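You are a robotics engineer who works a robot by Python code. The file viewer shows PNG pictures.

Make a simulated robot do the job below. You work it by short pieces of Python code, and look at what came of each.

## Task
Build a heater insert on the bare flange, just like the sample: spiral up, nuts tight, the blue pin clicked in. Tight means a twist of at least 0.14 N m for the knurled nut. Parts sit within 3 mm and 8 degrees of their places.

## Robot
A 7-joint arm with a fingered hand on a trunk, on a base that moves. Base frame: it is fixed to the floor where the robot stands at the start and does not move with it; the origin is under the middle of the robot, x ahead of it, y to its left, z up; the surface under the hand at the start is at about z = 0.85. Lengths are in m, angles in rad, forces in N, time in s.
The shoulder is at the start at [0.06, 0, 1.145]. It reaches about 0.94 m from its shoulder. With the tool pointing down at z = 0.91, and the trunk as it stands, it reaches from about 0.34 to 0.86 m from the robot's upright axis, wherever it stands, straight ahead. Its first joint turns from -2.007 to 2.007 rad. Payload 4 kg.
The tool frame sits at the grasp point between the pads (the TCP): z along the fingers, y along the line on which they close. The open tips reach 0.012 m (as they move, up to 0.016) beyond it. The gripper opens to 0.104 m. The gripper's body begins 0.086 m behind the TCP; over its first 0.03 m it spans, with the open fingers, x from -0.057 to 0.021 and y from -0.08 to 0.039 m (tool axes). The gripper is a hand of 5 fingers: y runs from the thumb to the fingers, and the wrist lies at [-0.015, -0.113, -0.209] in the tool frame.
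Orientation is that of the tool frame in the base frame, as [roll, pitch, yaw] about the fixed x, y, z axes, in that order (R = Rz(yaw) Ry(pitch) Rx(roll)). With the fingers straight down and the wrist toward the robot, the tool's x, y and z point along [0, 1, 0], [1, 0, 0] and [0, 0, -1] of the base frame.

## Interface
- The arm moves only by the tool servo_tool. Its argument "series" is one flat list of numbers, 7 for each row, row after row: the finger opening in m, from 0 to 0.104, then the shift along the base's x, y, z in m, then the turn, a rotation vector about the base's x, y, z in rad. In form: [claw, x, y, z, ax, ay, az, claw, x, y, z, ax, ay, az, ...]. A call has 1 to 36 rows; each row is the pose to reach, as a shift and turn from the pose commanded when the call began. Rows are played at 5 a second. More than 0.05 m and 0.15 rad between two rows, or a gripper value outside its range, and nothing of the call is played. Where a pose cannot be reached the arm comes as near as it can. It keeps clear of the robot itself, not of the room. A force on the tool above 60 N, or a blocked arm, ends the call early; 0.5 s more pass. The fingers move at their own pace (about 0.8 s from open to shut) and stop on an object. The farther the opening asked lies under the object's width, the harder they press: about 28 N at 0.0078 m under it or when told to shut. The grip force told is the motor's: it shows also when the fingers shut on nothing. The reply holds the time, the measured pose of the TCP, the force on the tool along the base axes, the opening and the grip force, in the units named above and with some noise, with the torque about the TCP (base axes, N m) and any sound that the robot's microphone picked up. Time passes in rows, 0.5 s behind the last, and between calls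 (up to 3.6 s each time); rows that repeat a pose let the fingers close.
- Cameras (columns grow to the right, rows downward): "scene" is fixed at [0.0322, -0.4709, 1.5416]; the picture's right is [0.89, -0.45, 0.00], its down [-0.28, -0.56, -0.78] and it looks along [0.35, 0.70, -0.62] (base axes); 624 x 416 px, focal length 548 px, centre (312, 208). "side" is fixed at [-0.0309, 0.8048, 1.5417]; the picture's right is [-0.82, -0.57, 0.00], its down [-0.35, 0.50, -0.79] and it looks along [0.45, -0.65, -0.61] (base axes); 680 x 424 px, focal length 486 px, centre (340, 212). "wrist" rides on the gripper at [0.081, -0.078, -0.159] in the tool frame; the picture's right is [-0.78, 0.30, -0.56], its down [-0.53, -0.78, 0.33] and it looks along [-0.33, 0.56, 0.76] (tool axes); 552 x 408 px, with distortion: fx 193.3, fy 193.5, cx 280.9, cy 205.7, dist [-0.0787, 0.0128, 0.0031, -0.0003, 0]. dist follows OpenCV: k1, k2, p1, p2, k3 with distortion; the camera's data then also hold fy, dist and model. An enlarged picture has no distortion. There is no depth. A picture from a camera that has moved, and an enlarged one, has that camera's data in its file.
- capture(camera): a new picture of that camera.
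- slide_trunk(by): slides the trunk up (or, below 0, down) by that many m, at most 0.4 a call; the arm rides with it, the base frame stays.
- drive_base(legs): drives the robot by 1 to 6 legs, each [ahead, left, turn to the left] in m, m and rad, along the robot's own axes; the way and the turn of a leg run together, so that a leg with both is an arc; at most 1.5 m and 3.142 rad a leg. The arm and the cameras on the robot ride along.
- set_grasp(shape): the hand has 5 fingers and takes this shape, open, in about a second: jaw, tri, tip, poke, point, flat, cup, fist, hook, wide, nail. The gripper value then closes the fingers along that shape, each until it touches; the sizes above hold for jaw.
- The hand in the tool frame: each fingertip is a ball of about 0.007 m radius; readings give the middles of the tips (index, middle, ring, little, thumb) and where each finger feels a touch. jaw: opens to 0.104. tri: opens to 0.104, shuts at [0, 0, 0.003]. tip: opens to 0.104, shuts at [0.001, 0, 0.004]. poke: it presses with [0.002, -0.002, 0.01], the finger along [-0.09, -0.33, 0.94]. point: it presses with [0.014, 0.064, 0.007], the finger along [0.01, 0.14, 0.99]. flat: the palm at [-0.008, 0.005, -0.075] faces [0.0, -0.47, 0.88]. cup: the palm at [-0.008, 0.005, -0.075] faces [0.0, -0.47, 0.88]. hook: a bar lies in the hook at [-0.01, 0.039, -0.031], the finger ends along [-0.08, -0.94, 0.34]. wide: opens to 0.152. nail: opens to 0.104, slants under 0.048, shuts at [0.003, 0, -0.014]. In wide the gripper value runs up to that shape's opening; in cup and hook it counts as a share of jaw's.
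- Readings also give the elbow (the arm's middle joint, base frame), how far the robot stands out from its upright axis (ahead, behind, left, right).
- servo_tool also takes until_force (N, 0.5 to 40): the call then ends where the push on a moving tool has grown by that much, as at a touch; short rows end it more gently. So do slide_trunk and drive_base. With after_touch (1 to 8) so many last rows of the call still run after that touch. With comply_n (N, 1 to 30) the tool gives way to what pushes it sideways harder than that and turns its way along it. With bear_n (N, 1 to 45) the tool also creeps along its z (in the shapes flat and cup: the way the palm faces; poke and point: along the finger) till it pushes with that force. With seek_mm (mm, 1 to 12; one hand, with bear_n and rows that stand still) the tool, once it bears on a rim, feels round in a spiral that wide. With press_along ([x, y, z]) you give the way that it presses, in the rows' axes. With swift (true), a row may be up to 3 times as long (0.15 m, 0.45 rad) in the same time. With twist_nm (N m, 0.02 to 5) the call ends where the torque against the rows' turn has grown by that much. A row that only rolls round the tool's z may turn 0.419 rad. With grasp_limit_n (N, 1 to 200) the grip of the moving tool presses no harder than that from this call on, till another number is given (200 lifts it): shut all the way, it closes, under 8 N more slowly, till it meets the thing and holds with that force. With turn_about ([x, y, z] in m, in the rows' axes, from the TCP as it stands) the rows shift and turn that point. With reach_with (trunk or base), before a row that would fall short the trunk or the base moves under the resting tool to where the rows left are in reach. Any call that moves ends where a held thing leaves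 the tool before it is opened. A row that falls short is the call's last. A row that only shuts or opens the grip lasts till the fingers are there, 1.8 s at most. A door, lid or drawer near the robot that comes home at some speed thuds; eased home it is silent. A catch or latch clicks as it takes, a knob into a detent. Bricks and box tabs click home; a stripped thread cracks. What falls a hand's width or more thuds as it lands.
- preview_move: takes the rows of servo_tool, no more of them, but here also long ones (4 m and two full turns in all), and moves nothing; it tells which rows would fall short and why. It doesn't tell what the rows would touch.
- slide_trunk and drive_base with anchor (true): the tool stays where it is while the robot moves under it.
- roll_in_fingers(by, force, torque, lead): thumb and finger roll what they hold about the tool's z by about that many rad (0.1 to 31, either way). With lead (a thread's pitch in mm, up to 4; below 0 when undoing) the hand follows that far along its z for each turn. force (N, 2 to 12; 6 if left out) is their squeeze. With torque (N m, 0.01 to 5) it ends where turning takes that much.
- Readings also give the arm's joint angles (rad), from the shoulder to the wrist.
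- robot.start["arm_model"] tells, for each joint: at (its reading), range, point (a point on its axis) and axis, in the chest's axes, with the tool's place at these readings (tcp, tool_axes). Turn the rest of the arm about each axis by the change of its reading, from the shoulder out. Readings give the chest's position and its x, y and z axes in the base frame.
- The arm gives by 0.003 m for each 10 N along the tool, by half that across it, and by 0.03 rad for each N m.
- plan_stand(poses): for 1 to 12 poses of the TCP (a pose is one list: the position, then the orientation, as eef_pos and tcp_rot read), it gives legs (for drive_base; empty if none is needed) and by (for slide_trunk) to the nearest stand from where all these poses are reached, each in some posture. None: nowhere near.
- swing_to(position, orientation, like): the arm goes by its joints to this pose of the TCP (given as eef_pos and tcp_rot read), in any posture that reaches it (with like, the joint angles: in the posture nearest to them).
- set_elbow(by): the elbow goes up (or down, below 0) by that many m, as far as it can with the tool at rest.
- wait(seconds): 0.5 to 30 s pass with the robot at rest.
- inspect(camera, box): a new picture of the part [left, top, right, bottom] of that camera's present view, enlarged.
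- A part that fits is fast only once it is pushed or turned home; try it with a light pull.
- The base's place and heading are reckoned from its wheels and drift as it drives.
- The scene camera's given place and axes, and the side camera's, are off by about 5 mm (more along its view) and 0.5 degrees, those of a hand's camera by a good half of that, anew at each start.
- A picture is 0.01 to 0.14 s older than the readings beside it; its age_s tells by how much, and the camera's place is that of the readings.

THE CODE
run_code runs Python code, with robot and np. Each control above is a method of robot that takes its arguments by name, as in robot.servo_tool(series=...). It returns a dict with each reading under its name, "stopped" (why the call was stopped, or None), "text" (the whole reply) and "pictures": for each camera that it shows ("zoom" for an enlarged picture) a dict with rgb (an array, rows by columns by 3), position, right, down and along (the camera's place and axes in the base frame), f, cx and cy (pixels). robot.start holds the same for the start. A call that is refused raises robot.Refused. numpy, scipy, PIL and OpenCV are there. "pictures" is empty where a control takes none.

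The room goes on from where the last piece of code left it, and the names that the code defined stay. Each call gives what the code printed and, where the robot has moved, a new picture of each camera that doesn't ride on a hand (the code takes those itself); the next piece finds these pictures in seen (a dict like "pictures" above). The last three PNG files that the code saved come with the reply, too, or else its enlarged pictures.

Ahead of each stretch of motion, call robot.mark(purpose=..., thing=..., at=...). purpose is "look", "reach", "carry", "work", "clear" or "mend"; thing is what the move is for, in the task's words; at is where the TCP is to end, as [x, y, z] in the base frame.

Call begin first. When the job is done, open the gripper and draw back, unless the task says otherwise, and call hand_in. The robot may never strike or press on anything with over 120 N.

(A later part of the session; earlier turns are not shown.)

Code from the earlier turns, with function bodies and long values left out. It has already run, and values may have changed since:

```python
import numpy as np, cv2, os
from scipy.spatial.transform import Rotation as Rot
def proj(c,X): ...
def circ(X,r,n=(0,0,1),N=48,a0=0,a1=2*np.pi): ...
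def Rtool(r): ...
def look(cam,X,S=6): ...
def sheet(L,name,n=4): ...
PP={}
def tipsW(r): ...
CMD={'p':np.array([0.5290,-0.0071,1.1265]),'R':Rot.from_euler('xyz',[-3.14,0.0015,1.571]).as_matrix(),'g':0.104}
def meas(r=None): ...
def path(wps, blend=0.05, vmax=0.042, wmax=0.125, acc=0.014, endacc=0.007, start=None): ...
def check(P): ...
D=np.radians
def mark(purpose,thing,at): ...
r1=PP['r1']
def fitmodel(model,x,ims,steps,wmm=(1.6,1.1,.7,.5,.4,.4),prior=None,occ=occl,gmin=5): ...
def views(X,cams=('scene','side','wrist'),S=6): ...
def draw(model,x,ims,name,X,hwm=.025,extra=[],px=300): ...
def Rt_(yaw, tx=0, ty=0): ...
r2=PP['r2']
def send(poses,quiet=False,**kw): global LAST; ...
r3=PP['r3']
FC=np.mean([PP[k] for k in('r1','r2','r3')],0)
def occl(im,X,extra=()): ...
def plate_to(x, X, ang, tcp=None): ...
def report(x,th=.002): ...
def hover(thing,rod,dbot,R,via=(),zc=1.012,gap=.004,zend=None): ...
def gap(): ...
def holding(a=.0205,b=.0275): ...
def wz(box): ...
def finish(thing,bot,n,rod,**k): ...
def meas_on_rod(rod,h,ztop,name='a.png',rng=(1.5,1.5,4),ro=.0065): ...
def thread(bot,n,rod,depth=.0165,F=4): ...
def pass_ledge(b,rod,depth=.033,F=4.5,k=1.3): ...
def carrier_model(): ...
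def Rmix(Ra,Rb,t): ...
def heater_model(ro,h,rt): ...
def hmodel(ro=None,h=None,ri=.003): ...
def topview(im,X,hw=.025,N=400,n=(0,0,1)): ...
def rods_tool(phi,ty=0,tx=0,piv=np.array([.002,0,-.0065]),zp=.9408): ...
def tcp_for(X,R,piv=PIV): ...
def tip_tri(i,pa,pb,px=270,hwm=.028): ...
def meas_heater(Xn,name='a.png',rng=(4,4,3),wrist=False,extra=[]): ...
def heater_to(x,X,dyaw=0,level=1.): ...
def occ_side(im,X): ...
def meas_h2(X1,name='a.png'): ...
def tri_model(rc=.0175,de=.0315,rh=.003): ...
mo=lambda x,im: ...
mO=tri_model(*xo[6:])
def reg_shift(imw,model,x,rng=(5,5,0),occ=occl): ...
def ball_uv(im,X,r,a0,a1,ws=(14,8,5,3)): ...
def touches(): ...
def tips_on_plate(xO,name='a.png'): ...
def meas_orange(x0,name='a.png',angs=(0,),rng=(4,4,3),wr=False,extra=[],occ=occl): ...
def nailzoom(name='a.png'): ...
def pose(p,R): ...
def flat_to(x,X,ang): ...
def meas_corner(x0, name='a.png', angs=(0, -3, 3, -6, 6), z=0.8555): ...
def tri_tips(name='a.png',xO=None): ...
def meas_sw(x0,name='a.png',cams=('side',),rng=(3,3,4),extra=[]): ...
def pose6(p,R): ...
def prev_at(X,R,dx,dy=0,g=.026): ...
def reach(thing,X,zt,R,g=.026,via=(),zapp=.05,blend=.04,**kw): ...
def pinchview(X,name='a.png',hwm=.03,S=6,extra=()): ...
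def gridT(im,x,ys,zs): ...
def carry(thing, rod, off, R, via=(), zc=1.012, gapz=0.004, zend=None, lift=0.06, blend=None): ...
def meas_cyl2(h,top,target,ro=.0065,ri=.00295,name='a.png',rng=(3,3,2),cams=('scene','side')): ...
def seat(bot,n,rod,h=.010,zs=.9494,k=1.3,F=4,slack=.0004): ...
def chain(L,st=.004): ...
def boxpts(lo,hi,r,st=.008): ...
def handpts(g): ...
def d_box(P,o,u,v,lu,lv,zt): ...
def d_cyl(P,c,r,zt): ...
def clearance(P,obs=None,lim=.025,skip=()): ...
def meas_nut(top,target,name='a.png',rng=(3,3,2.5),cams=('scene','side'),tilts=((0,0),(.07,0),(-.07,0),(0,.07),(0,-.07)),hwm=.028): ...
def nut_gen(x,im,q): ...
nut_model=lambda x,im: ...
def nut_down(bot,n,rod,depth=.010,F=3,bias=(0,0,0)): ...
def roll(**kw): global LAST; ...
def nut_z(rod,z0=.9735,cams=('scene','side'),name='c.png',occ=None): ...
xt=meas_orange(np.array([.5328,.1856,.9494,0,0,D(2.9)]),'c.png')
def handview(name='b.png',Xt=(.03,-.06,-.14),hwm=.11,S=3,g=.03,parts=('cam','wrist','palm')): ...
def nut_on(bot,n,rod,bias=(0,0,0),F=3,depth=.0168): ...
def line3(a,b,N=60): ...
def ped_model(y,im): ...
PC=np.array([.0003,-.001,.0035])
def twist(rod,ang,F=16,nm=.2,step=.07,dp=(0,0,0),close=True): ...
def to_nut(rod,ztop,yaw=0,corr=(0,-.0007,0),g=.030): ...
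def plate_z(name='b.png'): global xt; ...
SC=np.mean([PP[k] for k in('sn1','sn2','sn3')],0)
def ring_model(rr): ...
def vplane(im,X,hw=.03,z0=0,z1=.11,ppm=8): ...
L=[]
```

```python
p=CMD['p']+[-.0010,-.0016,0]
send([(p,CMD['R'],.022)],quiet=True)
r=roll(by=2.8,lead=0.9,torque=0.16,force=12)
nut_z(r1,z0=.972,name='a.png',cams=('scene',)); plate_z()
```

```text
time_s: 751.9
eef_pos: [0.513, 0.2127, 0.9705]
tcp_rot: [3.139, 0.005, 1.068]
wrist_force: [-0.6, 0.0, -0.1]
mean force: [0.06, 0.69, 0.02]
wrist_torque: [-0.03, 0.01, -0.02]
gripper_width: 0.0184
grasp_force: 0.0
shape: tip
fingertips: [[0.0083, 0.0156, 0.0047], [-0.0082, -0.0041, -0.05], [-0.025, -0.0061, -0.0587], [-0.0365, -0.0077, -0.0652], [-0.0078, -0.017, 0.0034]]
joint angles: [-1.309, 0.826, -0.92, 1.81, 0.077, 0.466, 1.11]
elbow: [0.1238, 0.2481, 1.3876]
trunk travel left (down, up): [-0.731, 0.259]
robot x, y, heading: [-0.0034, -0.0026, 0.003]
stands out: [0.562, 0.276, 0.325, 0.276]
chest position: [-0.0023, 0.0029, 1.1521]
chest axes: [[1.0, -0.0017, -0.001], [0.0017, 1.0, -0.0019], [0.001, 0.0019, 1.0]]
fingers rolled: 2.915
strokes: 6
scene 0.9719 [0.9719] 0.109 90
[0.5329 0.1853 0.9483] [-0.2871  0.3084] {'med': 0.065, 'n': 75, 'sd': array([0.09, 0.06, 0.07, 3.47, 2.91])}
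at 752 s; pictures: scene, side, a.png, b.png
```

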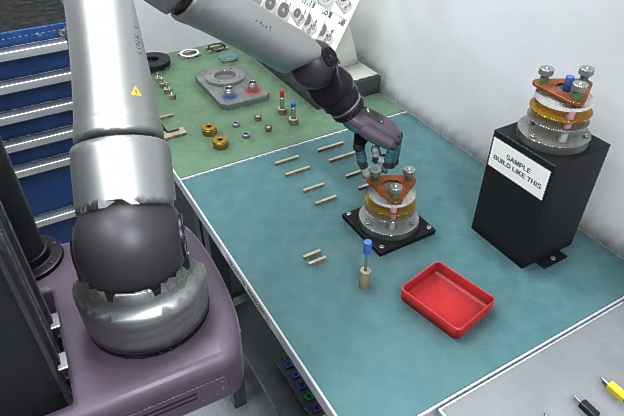

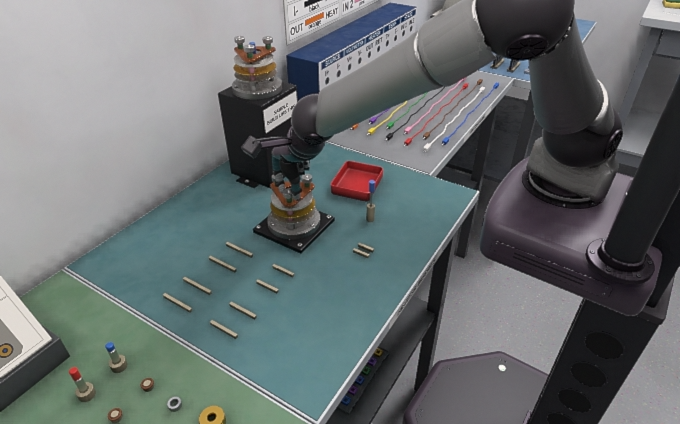

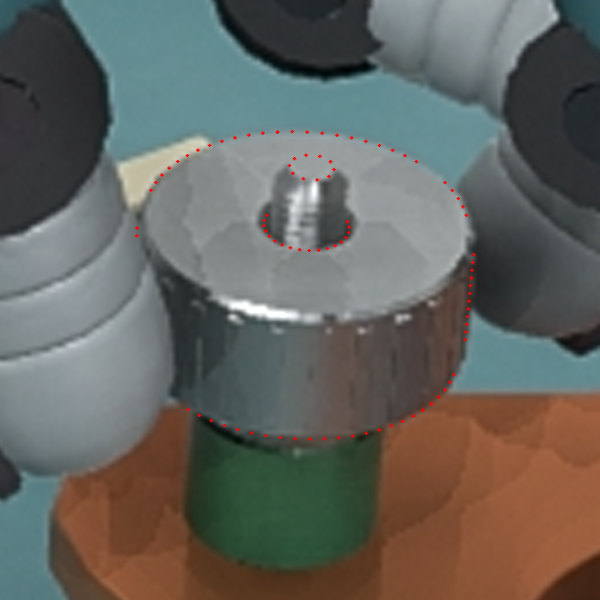

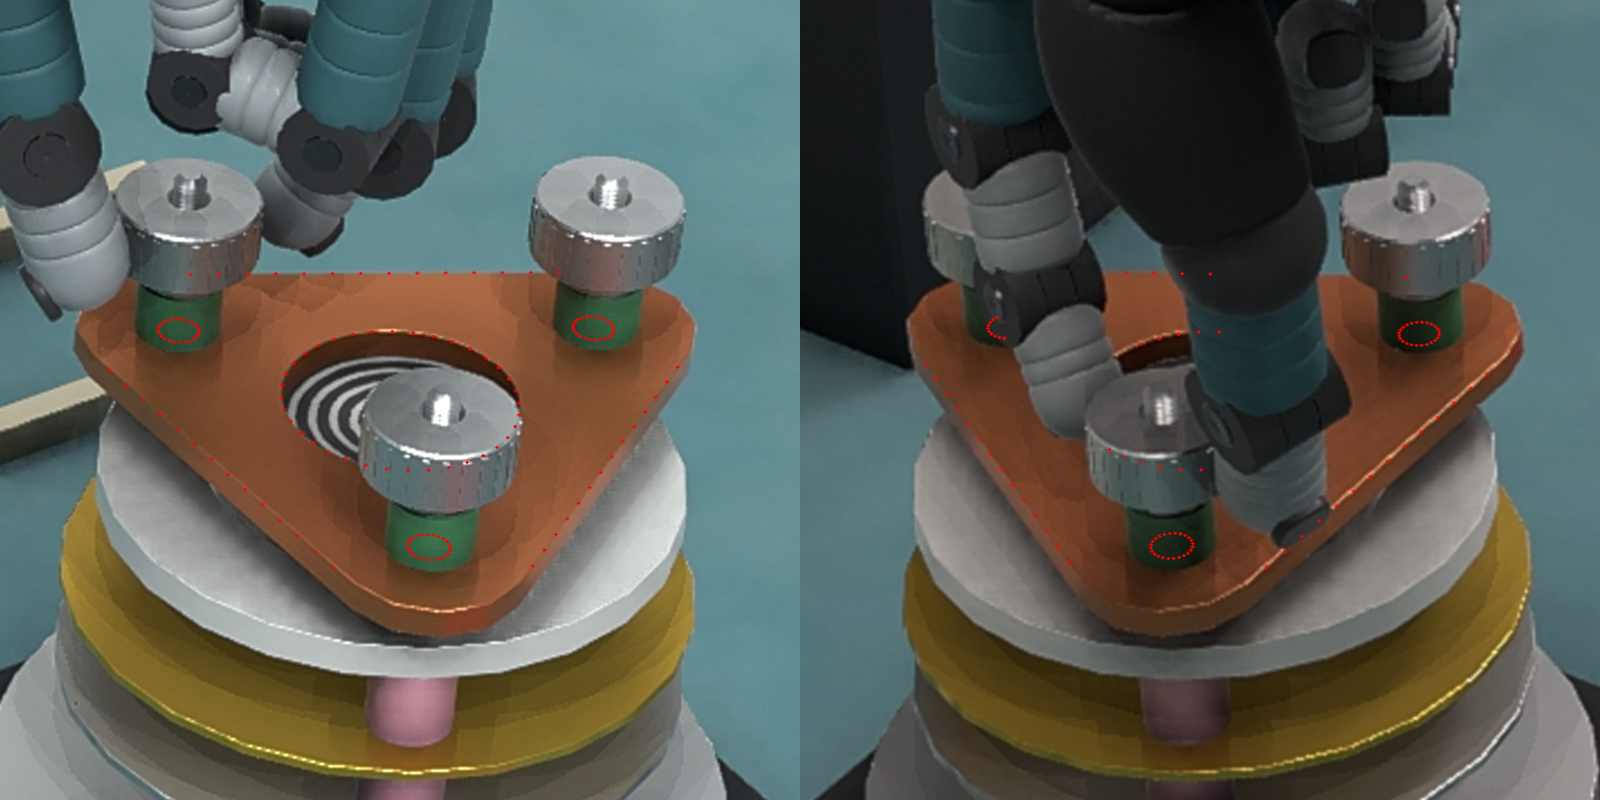

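```python
r=twist(r1,.7,F=18,nm=.18,step=.07,dp=np.array([.0003,.0006,0]))
for i in range(2):
    LAST=robot.wait(seconds=.5); print(LAST['wrist_torque'],LAST['wrist_force'])
pinchview(np.r_[r1[:2],.968],extra=[circ(np.r_[r1[:2],.9718],.0111,N=24)],hwm=.035)
```

```text
grip 17.9 [0.02, 0.02, -0.04] [-3.6, -1.3, 0.8] [[0.5, 13.2, 3.9], [-0.9, -15.3, 2.6]]
None | turned -0.702 torque [-0.09, -0.05, -0.06] force [-11.4, -12.2, 1.1] grip 17.7 [[4.9, 8.9, 2.4], [-8.7, -0.6, -2.1]] [[1.6, -3.1, 0.8], None, None, None, [6.2, -3.6, 0.1]]
[]
[-0.04, 0.01, -0.07] [-7.5, -14.4, 0.3]
[-0.02, 0.05, -0.11] [-6.3, -14.2, -0.2]
at 758 s; pictures: scene, side, a.png
```

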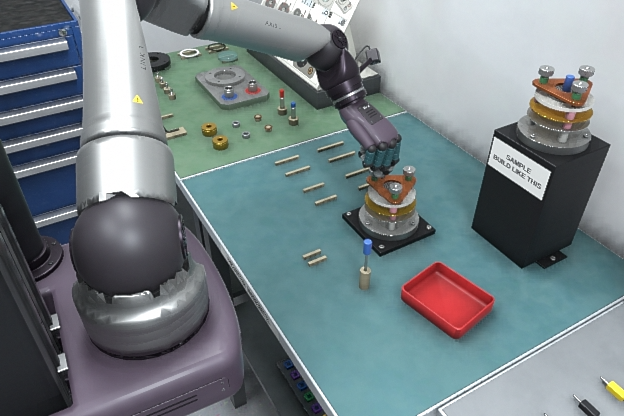

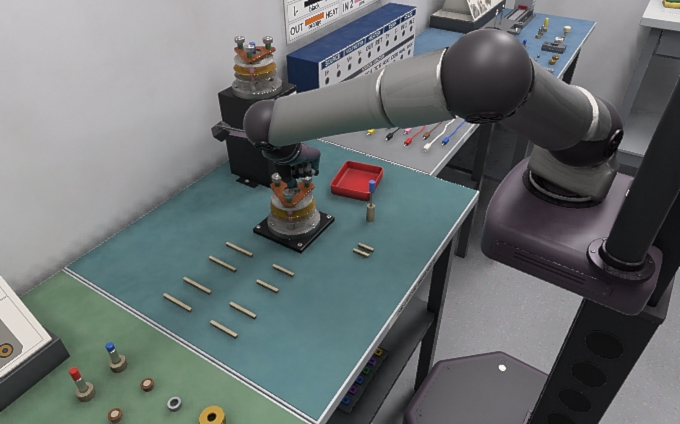

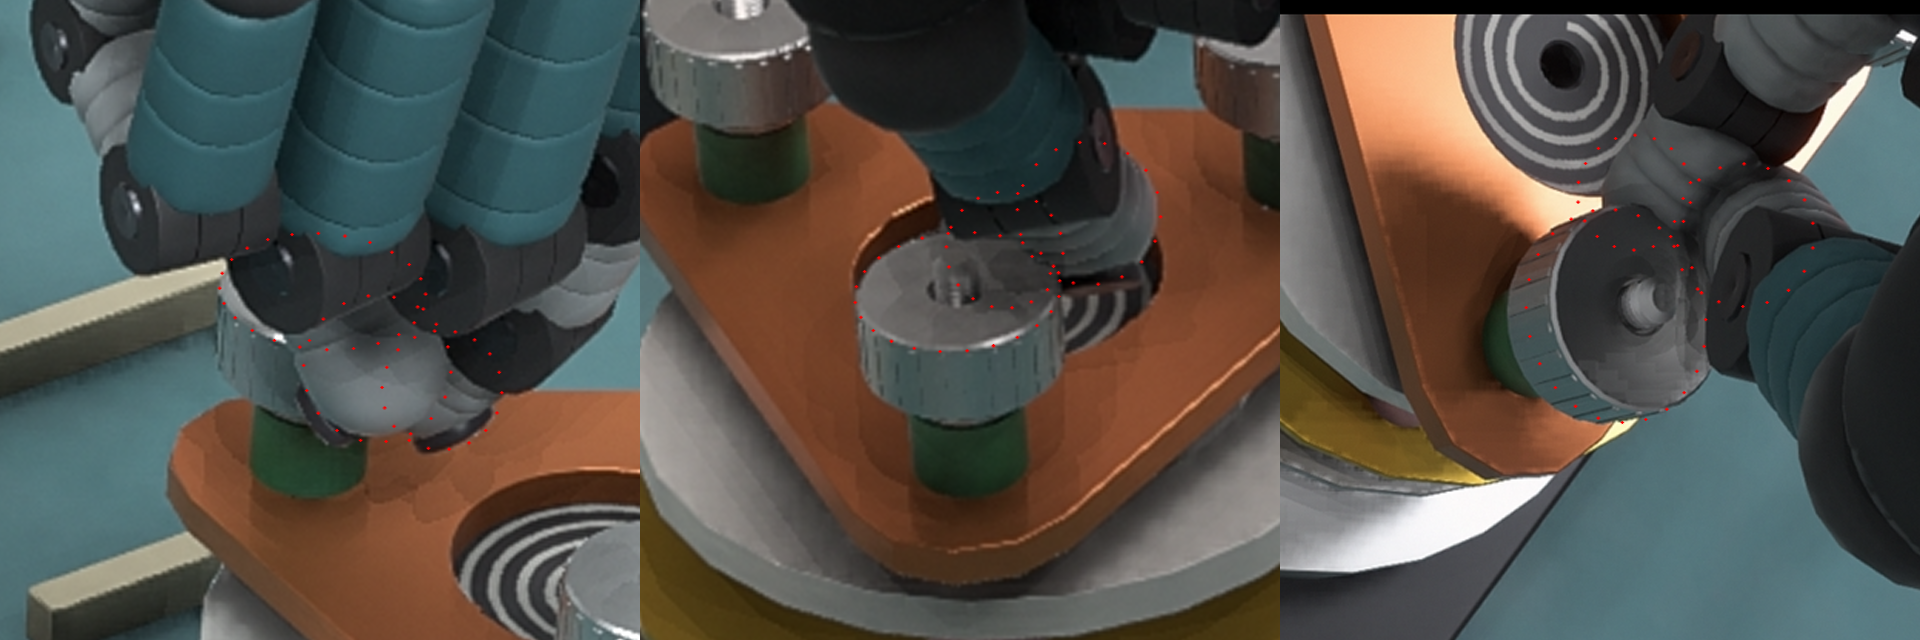

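```python
p0=CMD['p'].copy(); R0=CMD['R']; print(p0,meas()[0])
mark('mend','knurled nut',np.r_[r1[:2],1.003])
d=np.array([-.45,-.89,0])
P=[(p0+d*.003,R0,0),(p0+d*.007+[0,0,.001],R0,0),(p0+d*.010+[0,0,.007],R0,0)]
r=send(P,grasp_limit_n=3); print(touches())
p1=CMD['p'].copy()
if np.linalg.norm(r['wrist_force'])<6:
    r=send(path([(p1+[0,0,.022],None,0),(np.r_[r1[:2],1.012],Rt_(15),0)],blend=.012))
nut_z(r1,z0=.972,name='a.png'); plate_z()
```

```text
[0.5127 0.213  0.9705] [0.5099 0.2061 0.969 ]
time_s: 759.1 | eef_pos: [0.5077, 0.2018, 0.9778] | tcp_rot: [3.136, 0.008, 0.37] | wrist_force: [-1.1, -2.9, 0.0] | wrist_torque: [-0.05, 0.01, -0.01] | gripper_width: 0.002 | grasp_force: 4.7 | fingertips: [[0.0003, 0.0084, 0.0037], [-0.0078, -0.0038, -0.0508], [-0.0243, -0.0068, -0.0601], [-0.0363, -0.008, -0.065], [-0.0029, -0.0008, 0.0009]] | joints allow a turn about the tool's z of: [1.745, -5.236] | stopped in row 3: the held thing left the tool; the commanded pose is now the measured one
None
time_s: 763.0 | eef_pos: [0.5141, 0.2172, 1.0114] | tcp_rot: [-3.139, -0.001, 1.834] | wrist_force: [-0.1, -0.3, 0.9] | wrist_torque: [-0.02, -0.03, 0.02] | gripper_width: 0.0 | grasp_force: 3.4 | fingertips: [[0.0015, 0.0057, 0.004], [-0.009, -0.0028, -0.0531], [-0.0245, -0.0061, -0.0595], [-0.0367, -0.0072, -0.0658], [0.0005, -0.0044, 0.0026]] | joints allow a turn about the tool's z of: [3.142, -3.665]
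scene 0.9719 [0.9719] 0.12 87
side 0.9717 [0.9718] 0.111 88
[0.533  0.1851 0.9484] [-0.3734  0.3482] {'med': 0.075, 'n': 99, 'sd': array([0.08, 0.06, 0.06, 2.78, 2.33])}
at 763 s; pictures: scene, side, a.png, b.png
```

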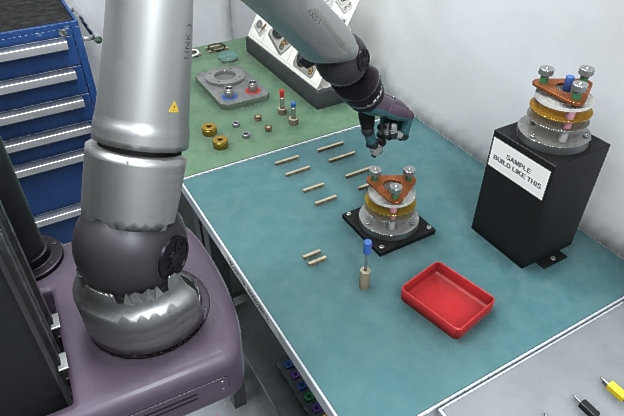

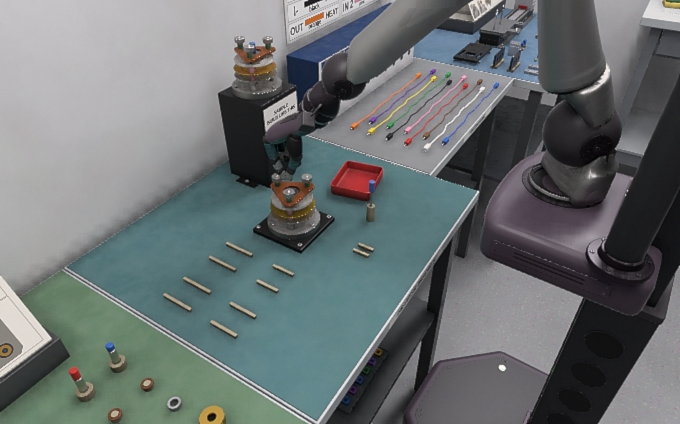

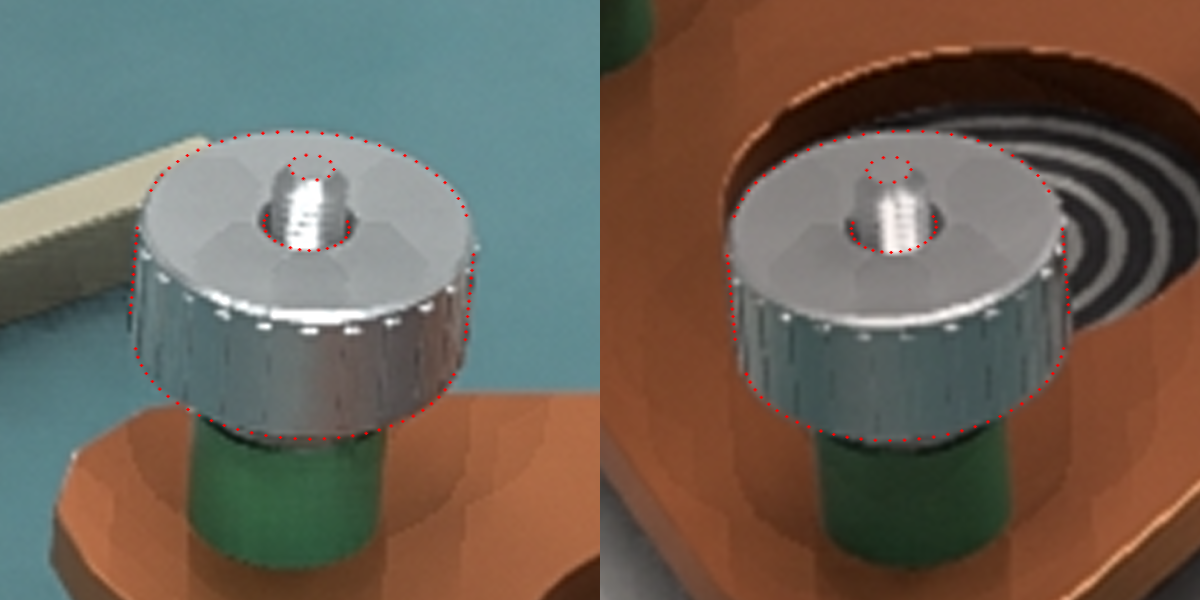

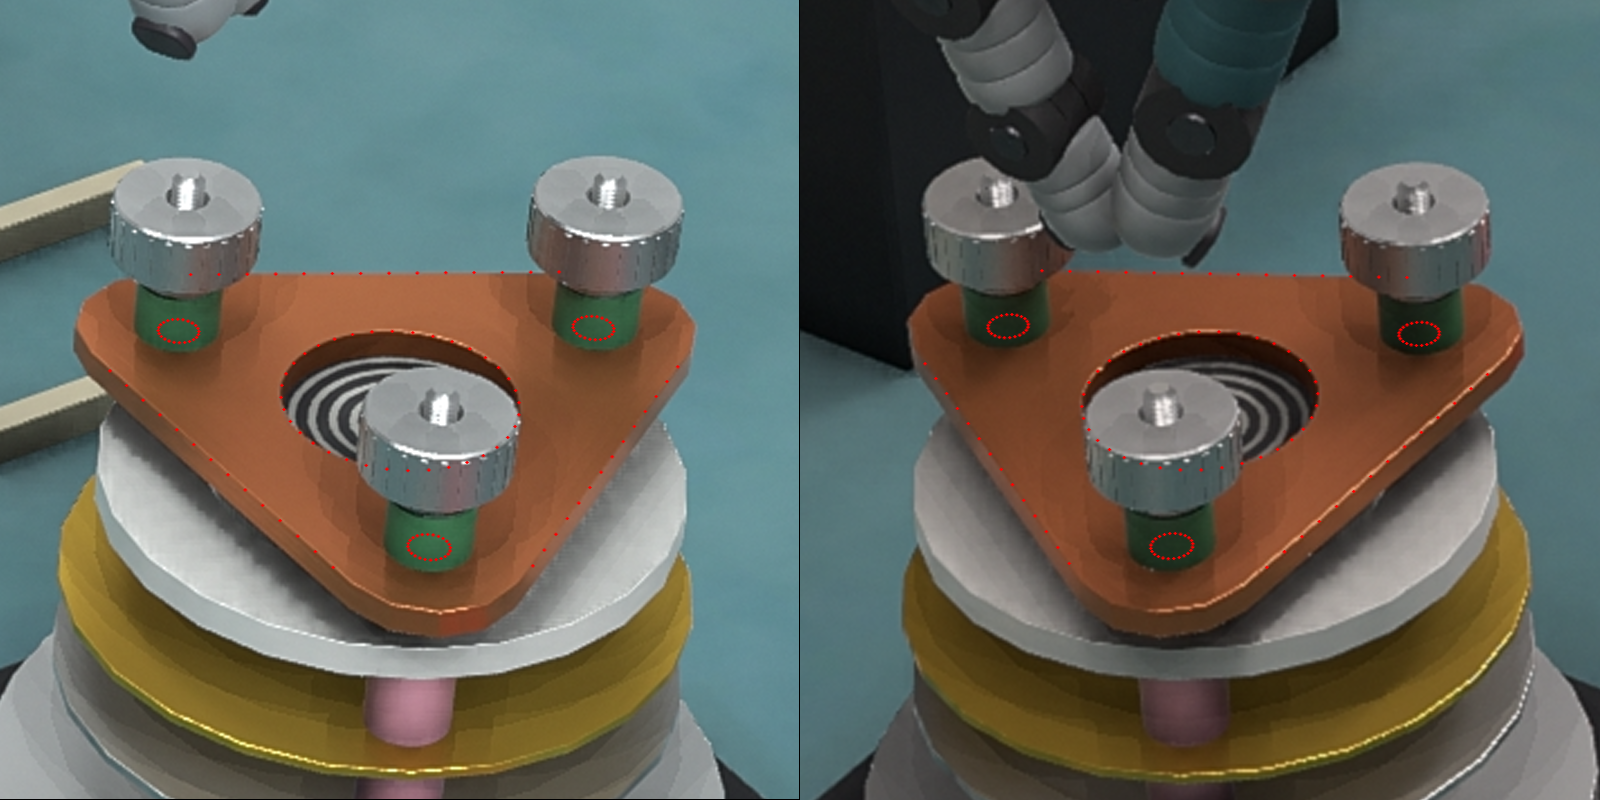

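```python
def over_nut(rod,ztop,yaw=0,corr=(0,0,0),g=.030,PCx=None):
    p0=CMD['p'].copy(); R=Rt_(yaw,0,0); tgt=np.r_[rod[:2],ztop-.0045]-R@(PC if PCx is None else PCx)+corr
    P=path([(np.r_[tgt[:2],1.003],R,g+.002),(tgt,R,g)],blend=.012,acc=.01)
    print(len(P),check(P))
    mark('reach','knurled nut',tgt); r=send(P,quiet=True); print(r['stopped'],r['wrist_torque'],r['wrist_force'],tipsW(LAST)[[0,4]].mean(0))
    pinchview(np.r_[rod[:2],ztop-.004],extra=[circ(np.r_[rod[:2],ztop],.0111,N=24)],hwm=.035)
over_nut(r3,.9724,corr=np.array([0,0,0]))
```

```text
8 every row is in reach
None [0.04, 0.01, -0.02] [0.6, -0.4, -0.5] [0.5159 0.1534 0.9665]
at 765 s; pictures: scene, side, a.png
```

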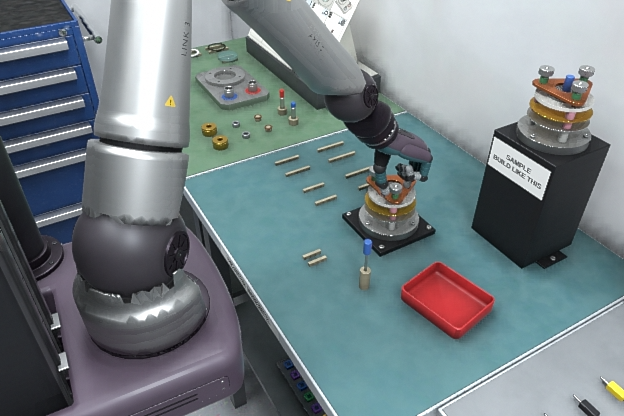

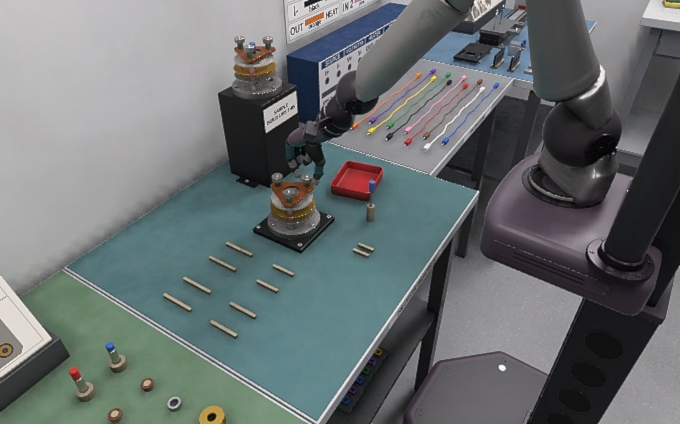

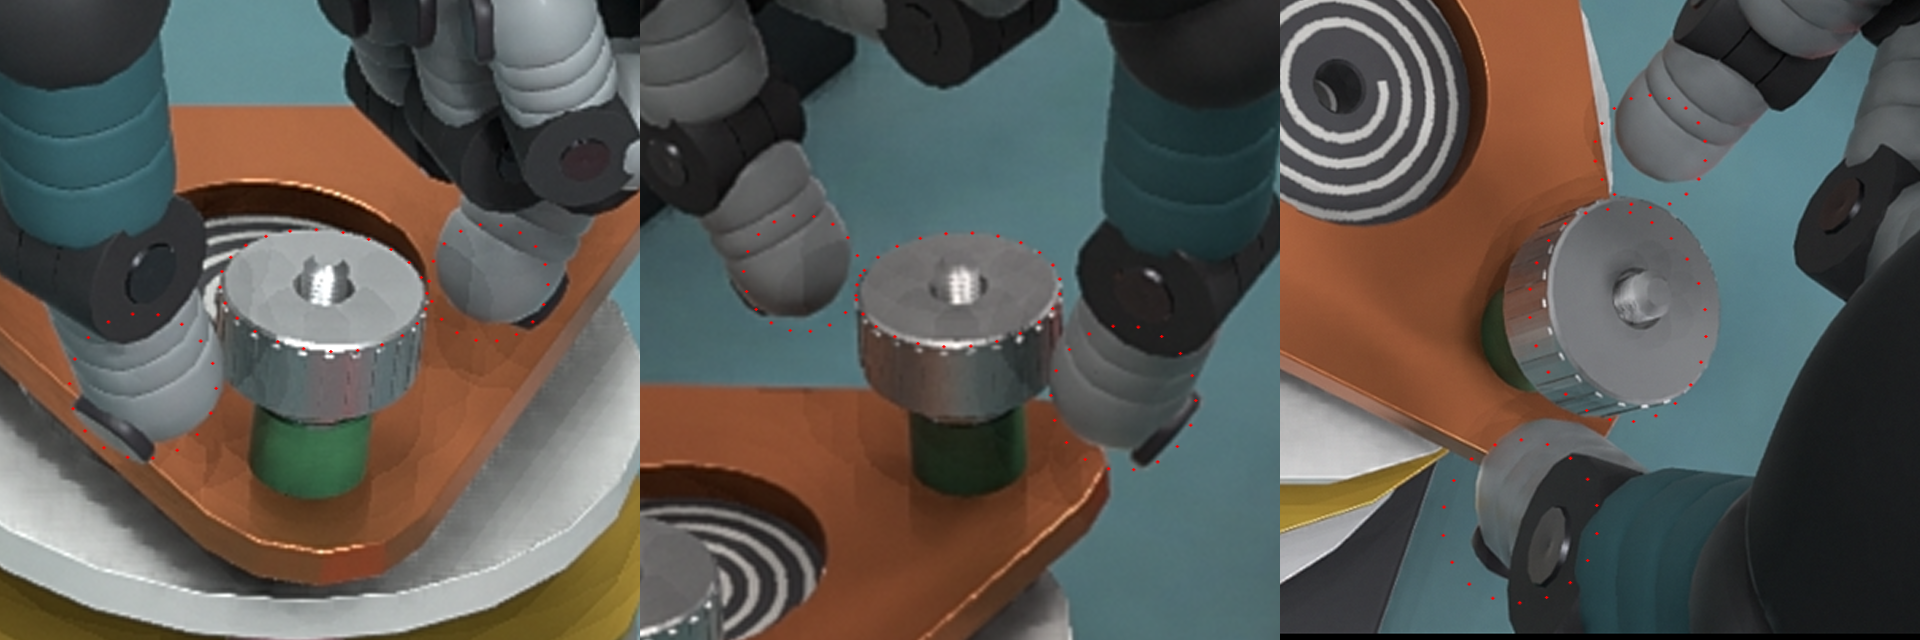

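```python
mark('work','knurled nut',np.r_[r3[:2],.9708])
r=roll(by=7,lead=0.7,torque=0.17,force=12)
nut_z(r3,z0=.9718,name='a.png'); plate_z()
```

```text
time_s: 814.6
eef_pos: [0.516, 0.1682, 0.9731]
tcp_rot: [3.14, 0.001, 1.925]
wrist_force: [0.1, -0.5, 0.8]
wrist_torque: [-0.01, 0.0, -0.04]
gripper_width: 0.0403
grasp_force: 0.0
shape: tip
fingertips: [[-0.0004, 0.027, 0.0035], [-0.0079, -0.0046, -0.0462], [-0.0255, -0.0073, -0.0555], [-0.0356, -0.0085, -0.0614], [0.0007, -0.0277, 0.0028]]
joint angles: [-0.258, 0.482, 0.065, 2.011, -0.229, 0.002, 0.176]
elbow: [0.2142, 0.042, 1.4605]
trunk travel left (down, up): [-0.731, 0.259]
robot x, y, heading: [-0.0033, -0.0027, 0.003]
stands out: [0.568, 0.276, 0.276, 0.276]
chest position: [-0.0018, 0.0017, 1.1507]
chest axes: [[1.0, -0.0019, -0.0014], [0.0019, 1.0, -0.0008], [0.0014, 0.0008, 1.0]]
fingers rolled: 1.257
strokes: 2
stopped: it turns too hard, or the strokes slip, at about 0.16 N m
scene 0.9726 [0.9725] 0.093 82
side 0.9724 [0.9724] 0.101 92
[0.5328 0.1852 0.9484] [-0.3463  0.2785] {'med': 0.066, 'n': 77, 'sd': array([0.1 , 0.06, 0.06, 3.47, 2.48])}
at 815 s; pictures: scene, side, a.png, b.png
```

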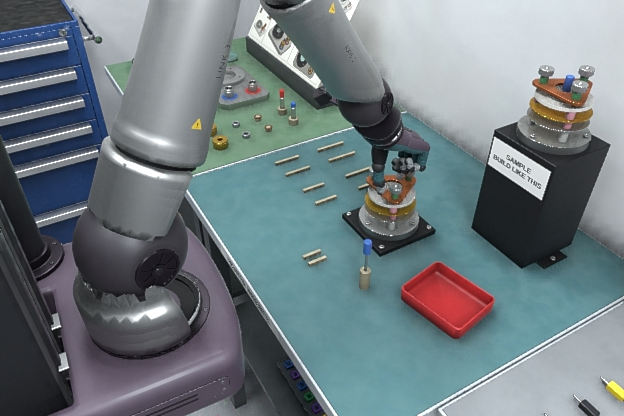

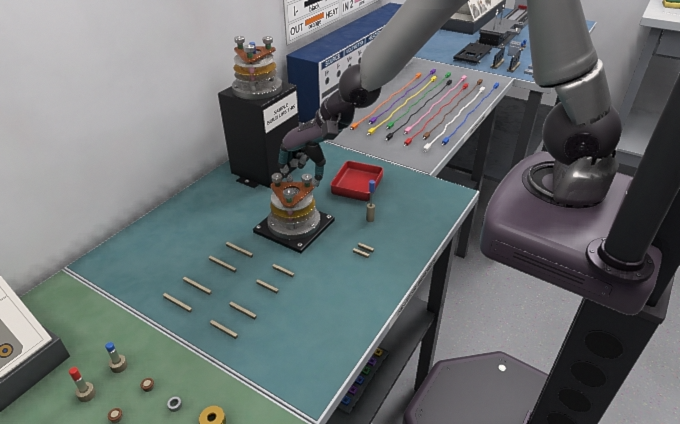

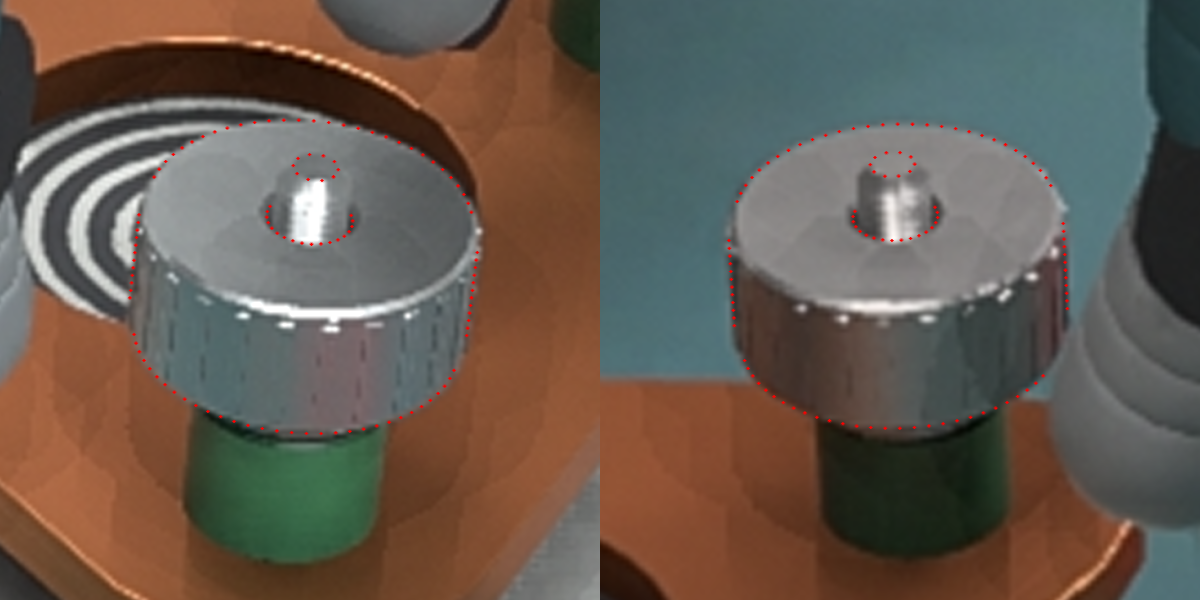

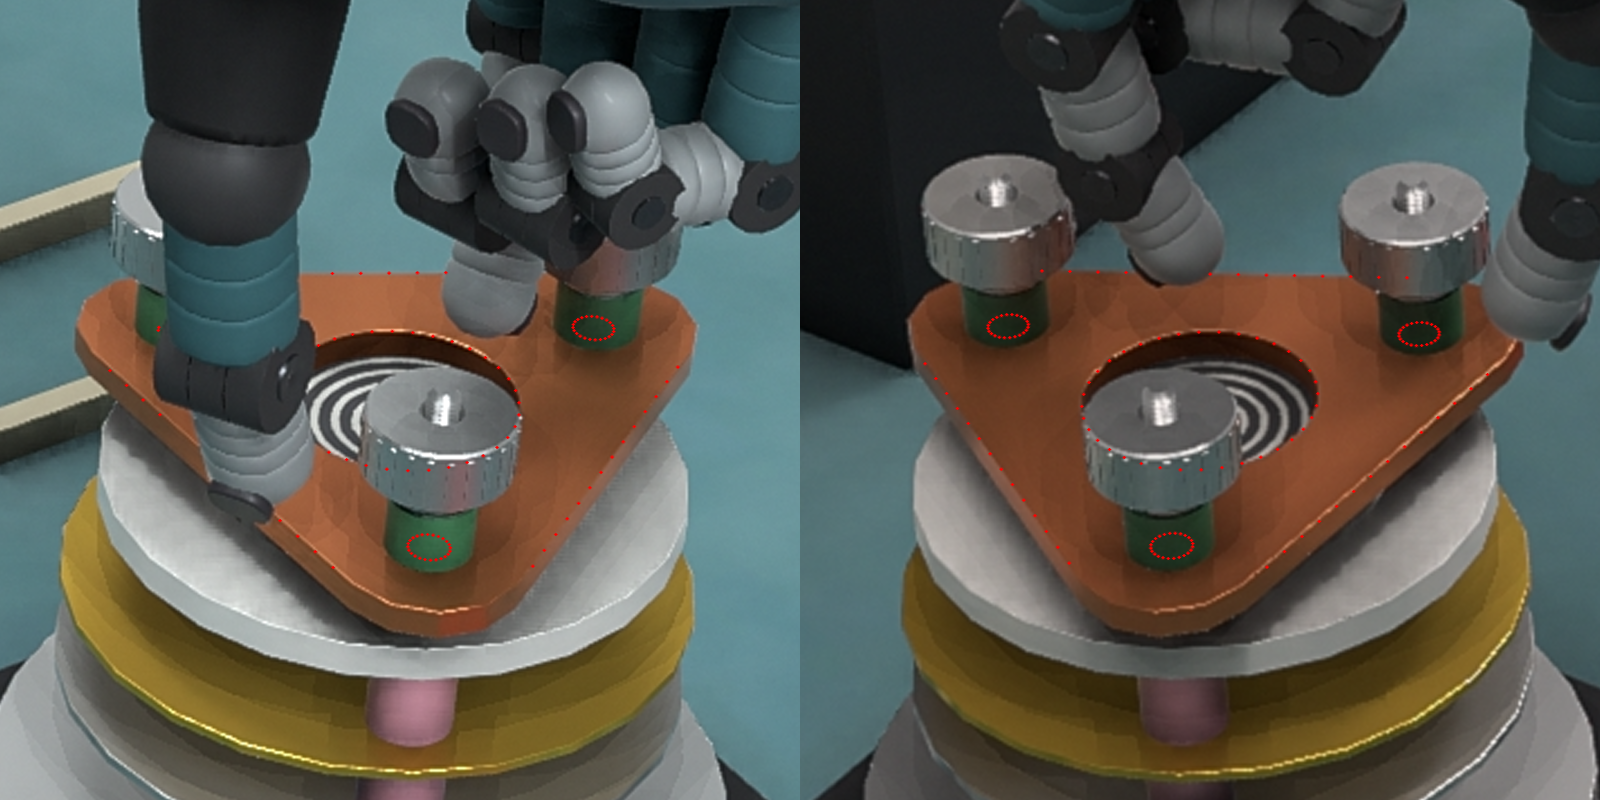

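```python
PT=np.array([-.0005,.0010,.004])
p0=CMD['p'].copy(); R=Rt_(8,0,0); tgt=np.r_[r3[:2],.9724-.0045]-R@PT
mark('mend','knurled nut',tgt)
r=send(path([(np.r_[p0[:2],1.0],None,.04),(np.r_[tgt[:2],1.006],R,.04)],blend=.012),quiet=True)
LAST=robot.set_grasp(shape='tri'); CMD['g']=.104
p1=CMD['p'].copy()
r=send([(p1,R,.07),(p1,R,.04)]+path([(tgt,R,.032)],start=(p1,R,.038),acc=.007))
T=tipsW(LAST); print(T[[0,1,4]])
pinchview(np.r_[r3[:2],.968],extra=[circ(np.r_[r3[:2],.9724],.0111,N=24)],hwm=.04)
```

```text
time_s: 820.6 | eef_pos: [0.5148, 0.1535, 0.9722] | tcp_rot: [-3.14, 0.001, 1.716] | wrist_force: [0.4, 0.3, 0.6] | wrist_torque: [0.01, 0.0, 0.01] | gripper_width: 0.0324 | grasp_force: 0.0 | fingertips: [[0.0088, 0.0237, 0.004], [-0.0082, 0.0235, 0.0052], [-0.0255, -0.0073, -0.0555], [-0.0356, -0.0085, -0.0614], [0.0, -0.0237, 0.0029]] | joints allow a turn about the tool's z of: [3.316, -3.84]
[[0.537  0.1656 0.9682]
 [0.5392 0.1488 0.967 ]
 [0.4913 0.1501 0.9693]]
at 821 s; pictures: scene, side, a.png
```

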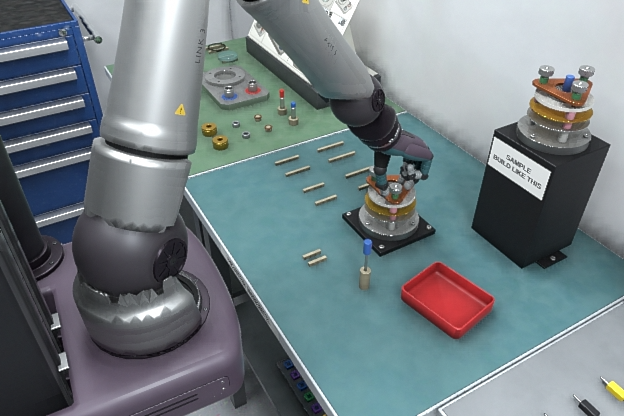

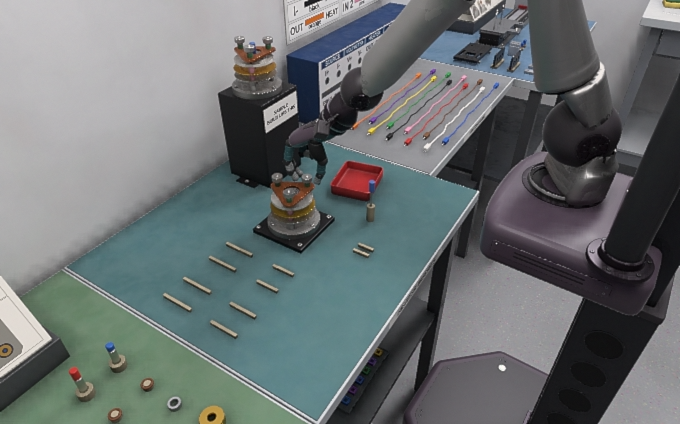

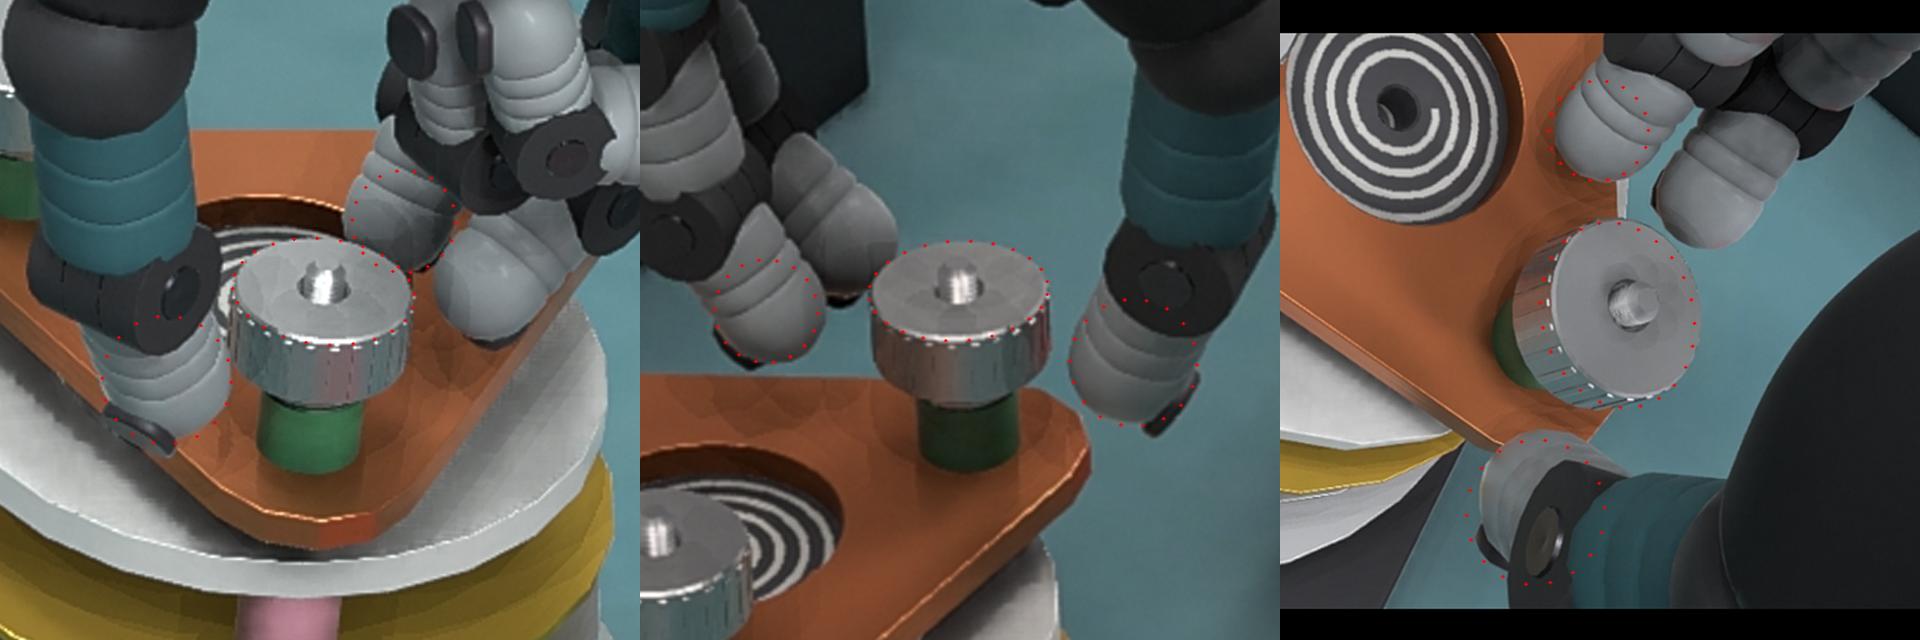

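```python
p=CMD['p']+[0,-.0005,-.0006]; R=CMD['R']
mark('work','knurled nut',p)
r=send([(p,R,.024),(p,R,0),(p,R,0)],grasp_limit_n=20); print(touches())
pinchview(np.r_[r3[:2],.968],extra=[circ(np.r_[r3[:2],.9724],.0111,N=24)],hwm=.04)
```

```text
time_s: 822.4 | eef_pos: [0.5146, 0.152, 0.9703] | tcp_rot: [-3.14, 0.001, 1.716] | wrist_force: [-3.1, -0.5, 0.2] | mean force: [-3.2, -1.01, 0.24] | wrist_torque: [0.0, 0.02, 0.01] | gripper_width: 0.0184 | grasp_force: 19.7 | fingertips: [[0.0086, 0.0143, 0.003], [-0.0094, 0.0135, 0.0033], [-0.0247, -0.0069, -0.0647], [-0.0378, -0.0058, -0.07], [-0.0004, -0.0128, 0.0022]] | touch: [[0.0054, 0.0112, 0.0036], [-0.0055, 0.0111, 0.003], -, -, [-0.0002, -0.0082, 0.0013]] | joints allow a turn about the tool's z of: [3.316, -3.84]
[[-3.2, -3.1, 0.6], [3.9, -2.4, -0.3], None, None, [0.2, 4.6, -0.9]]
at 822 s; pictures: scene, side, a.png
```

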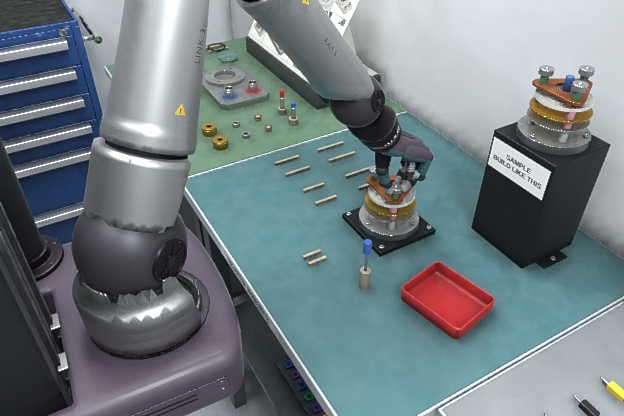

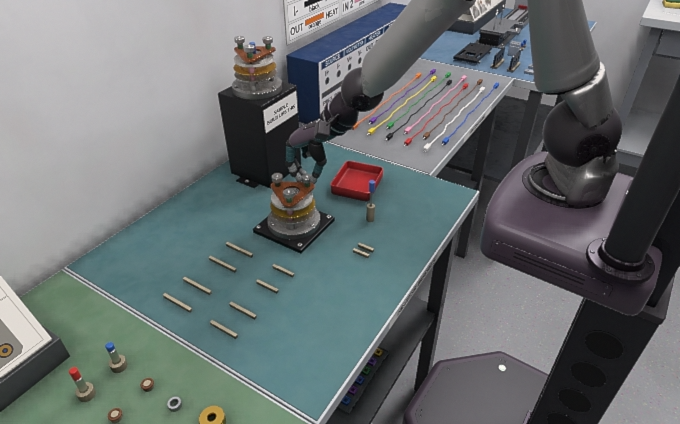

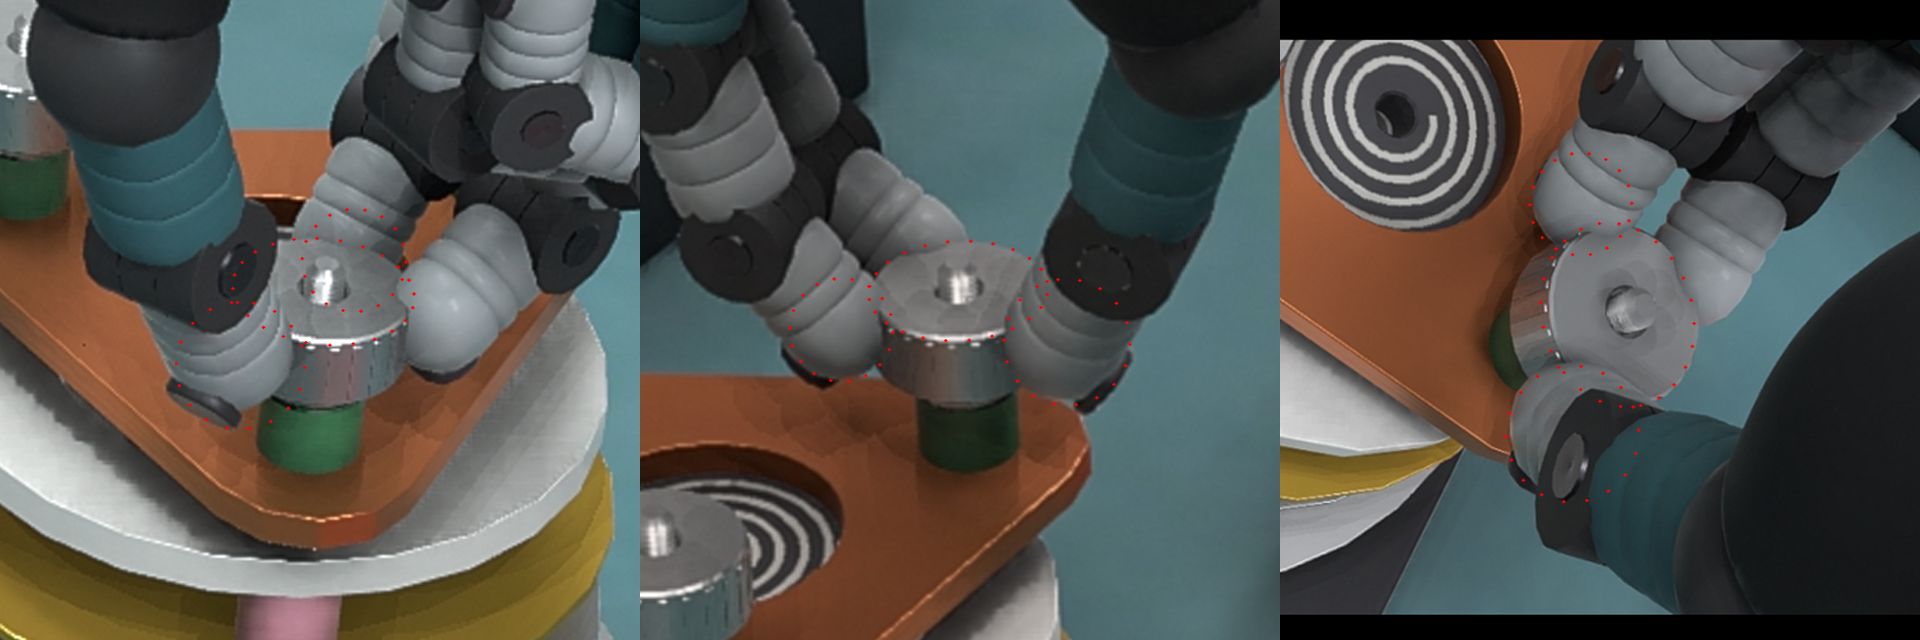

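```python
PT=np.array([-.0003,.0025,.003])
def tq(r):
    c=Rtool(r)@PT; F=np.array(r['wrist_force']); return round(r['wrist_torque'][2]-np.cross(c,F)[2],3)
def arc(ang,nm=.24,step=.075,k=.00025):
    F=np.array(LAST['wrist_force']); p0=CMD['p'].copy(); R0=CMD['R']; piv=p0+R0@PT; d=np.r_[np.clip(F[:2]*k,-.0015,.0015),0]
    A=np.linspace(0,ang,int(np.ceil(ang/step))+1)[1:]; P=[]
    for a in A:
        Rr=Rot.from_rotvec([0,0,-a]).as_matrix()@R0; P.append((piv+d*min(1,2*a/ang)-Rr@PT,Rr,0))
    r=send(P,quiet=True,twist_nm=nm); ft=np.round(np.array(r['fingertips'])[[0,1,4]]*1000,1).tolist()
    print('yaw',round(np.degrees(r['tcp_rot'][2])-90,1),'twist',tq(r),'F',r['wrist_force'],'grip',r['grasp_force'],ft,r['stopped'] or '',[l for l in r['text'].split('\n') if 'sound' in l or 'hear' in l])
    return r
for i in range(3):
    r=arc(.3)
    if r['stopped'] or tq(r)>.19 or np.linalg.norm(r['wrist_force'])>9: break
pinchview(np.r_[r3[:2],.968],extra=[circ(np.r_[r3[:2],.9724],.0111,N=24)],hwm=.04)
```

```text
yaw -8.8 twist 0.169 F [-1.6, 0.9, 0.2] grip 19.9 [[8.6, 14.3, 3.0], [-9.3, 15.0, 2.8], [-3.1, -13.0, 1.5]]  []
yaw -25.9 twist 0.15 F [0.8, -0.4, 2.5] grip 19.9 [[8.3, 15.8, 2.8], [-9.3, 15.0, 2.8], [-0.9, -11.4, 2.4]]  []
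yaw -43.1 twist 0.117 F [-1.7, -2.0, 0.8] grip 20.1 [[8.3, 15.8, 2.8], [-9.3, 15.0, 2.8], [-0.5, -13.0, 1.4]]  []
at 826 s; pictures: scene, side, a.png
```

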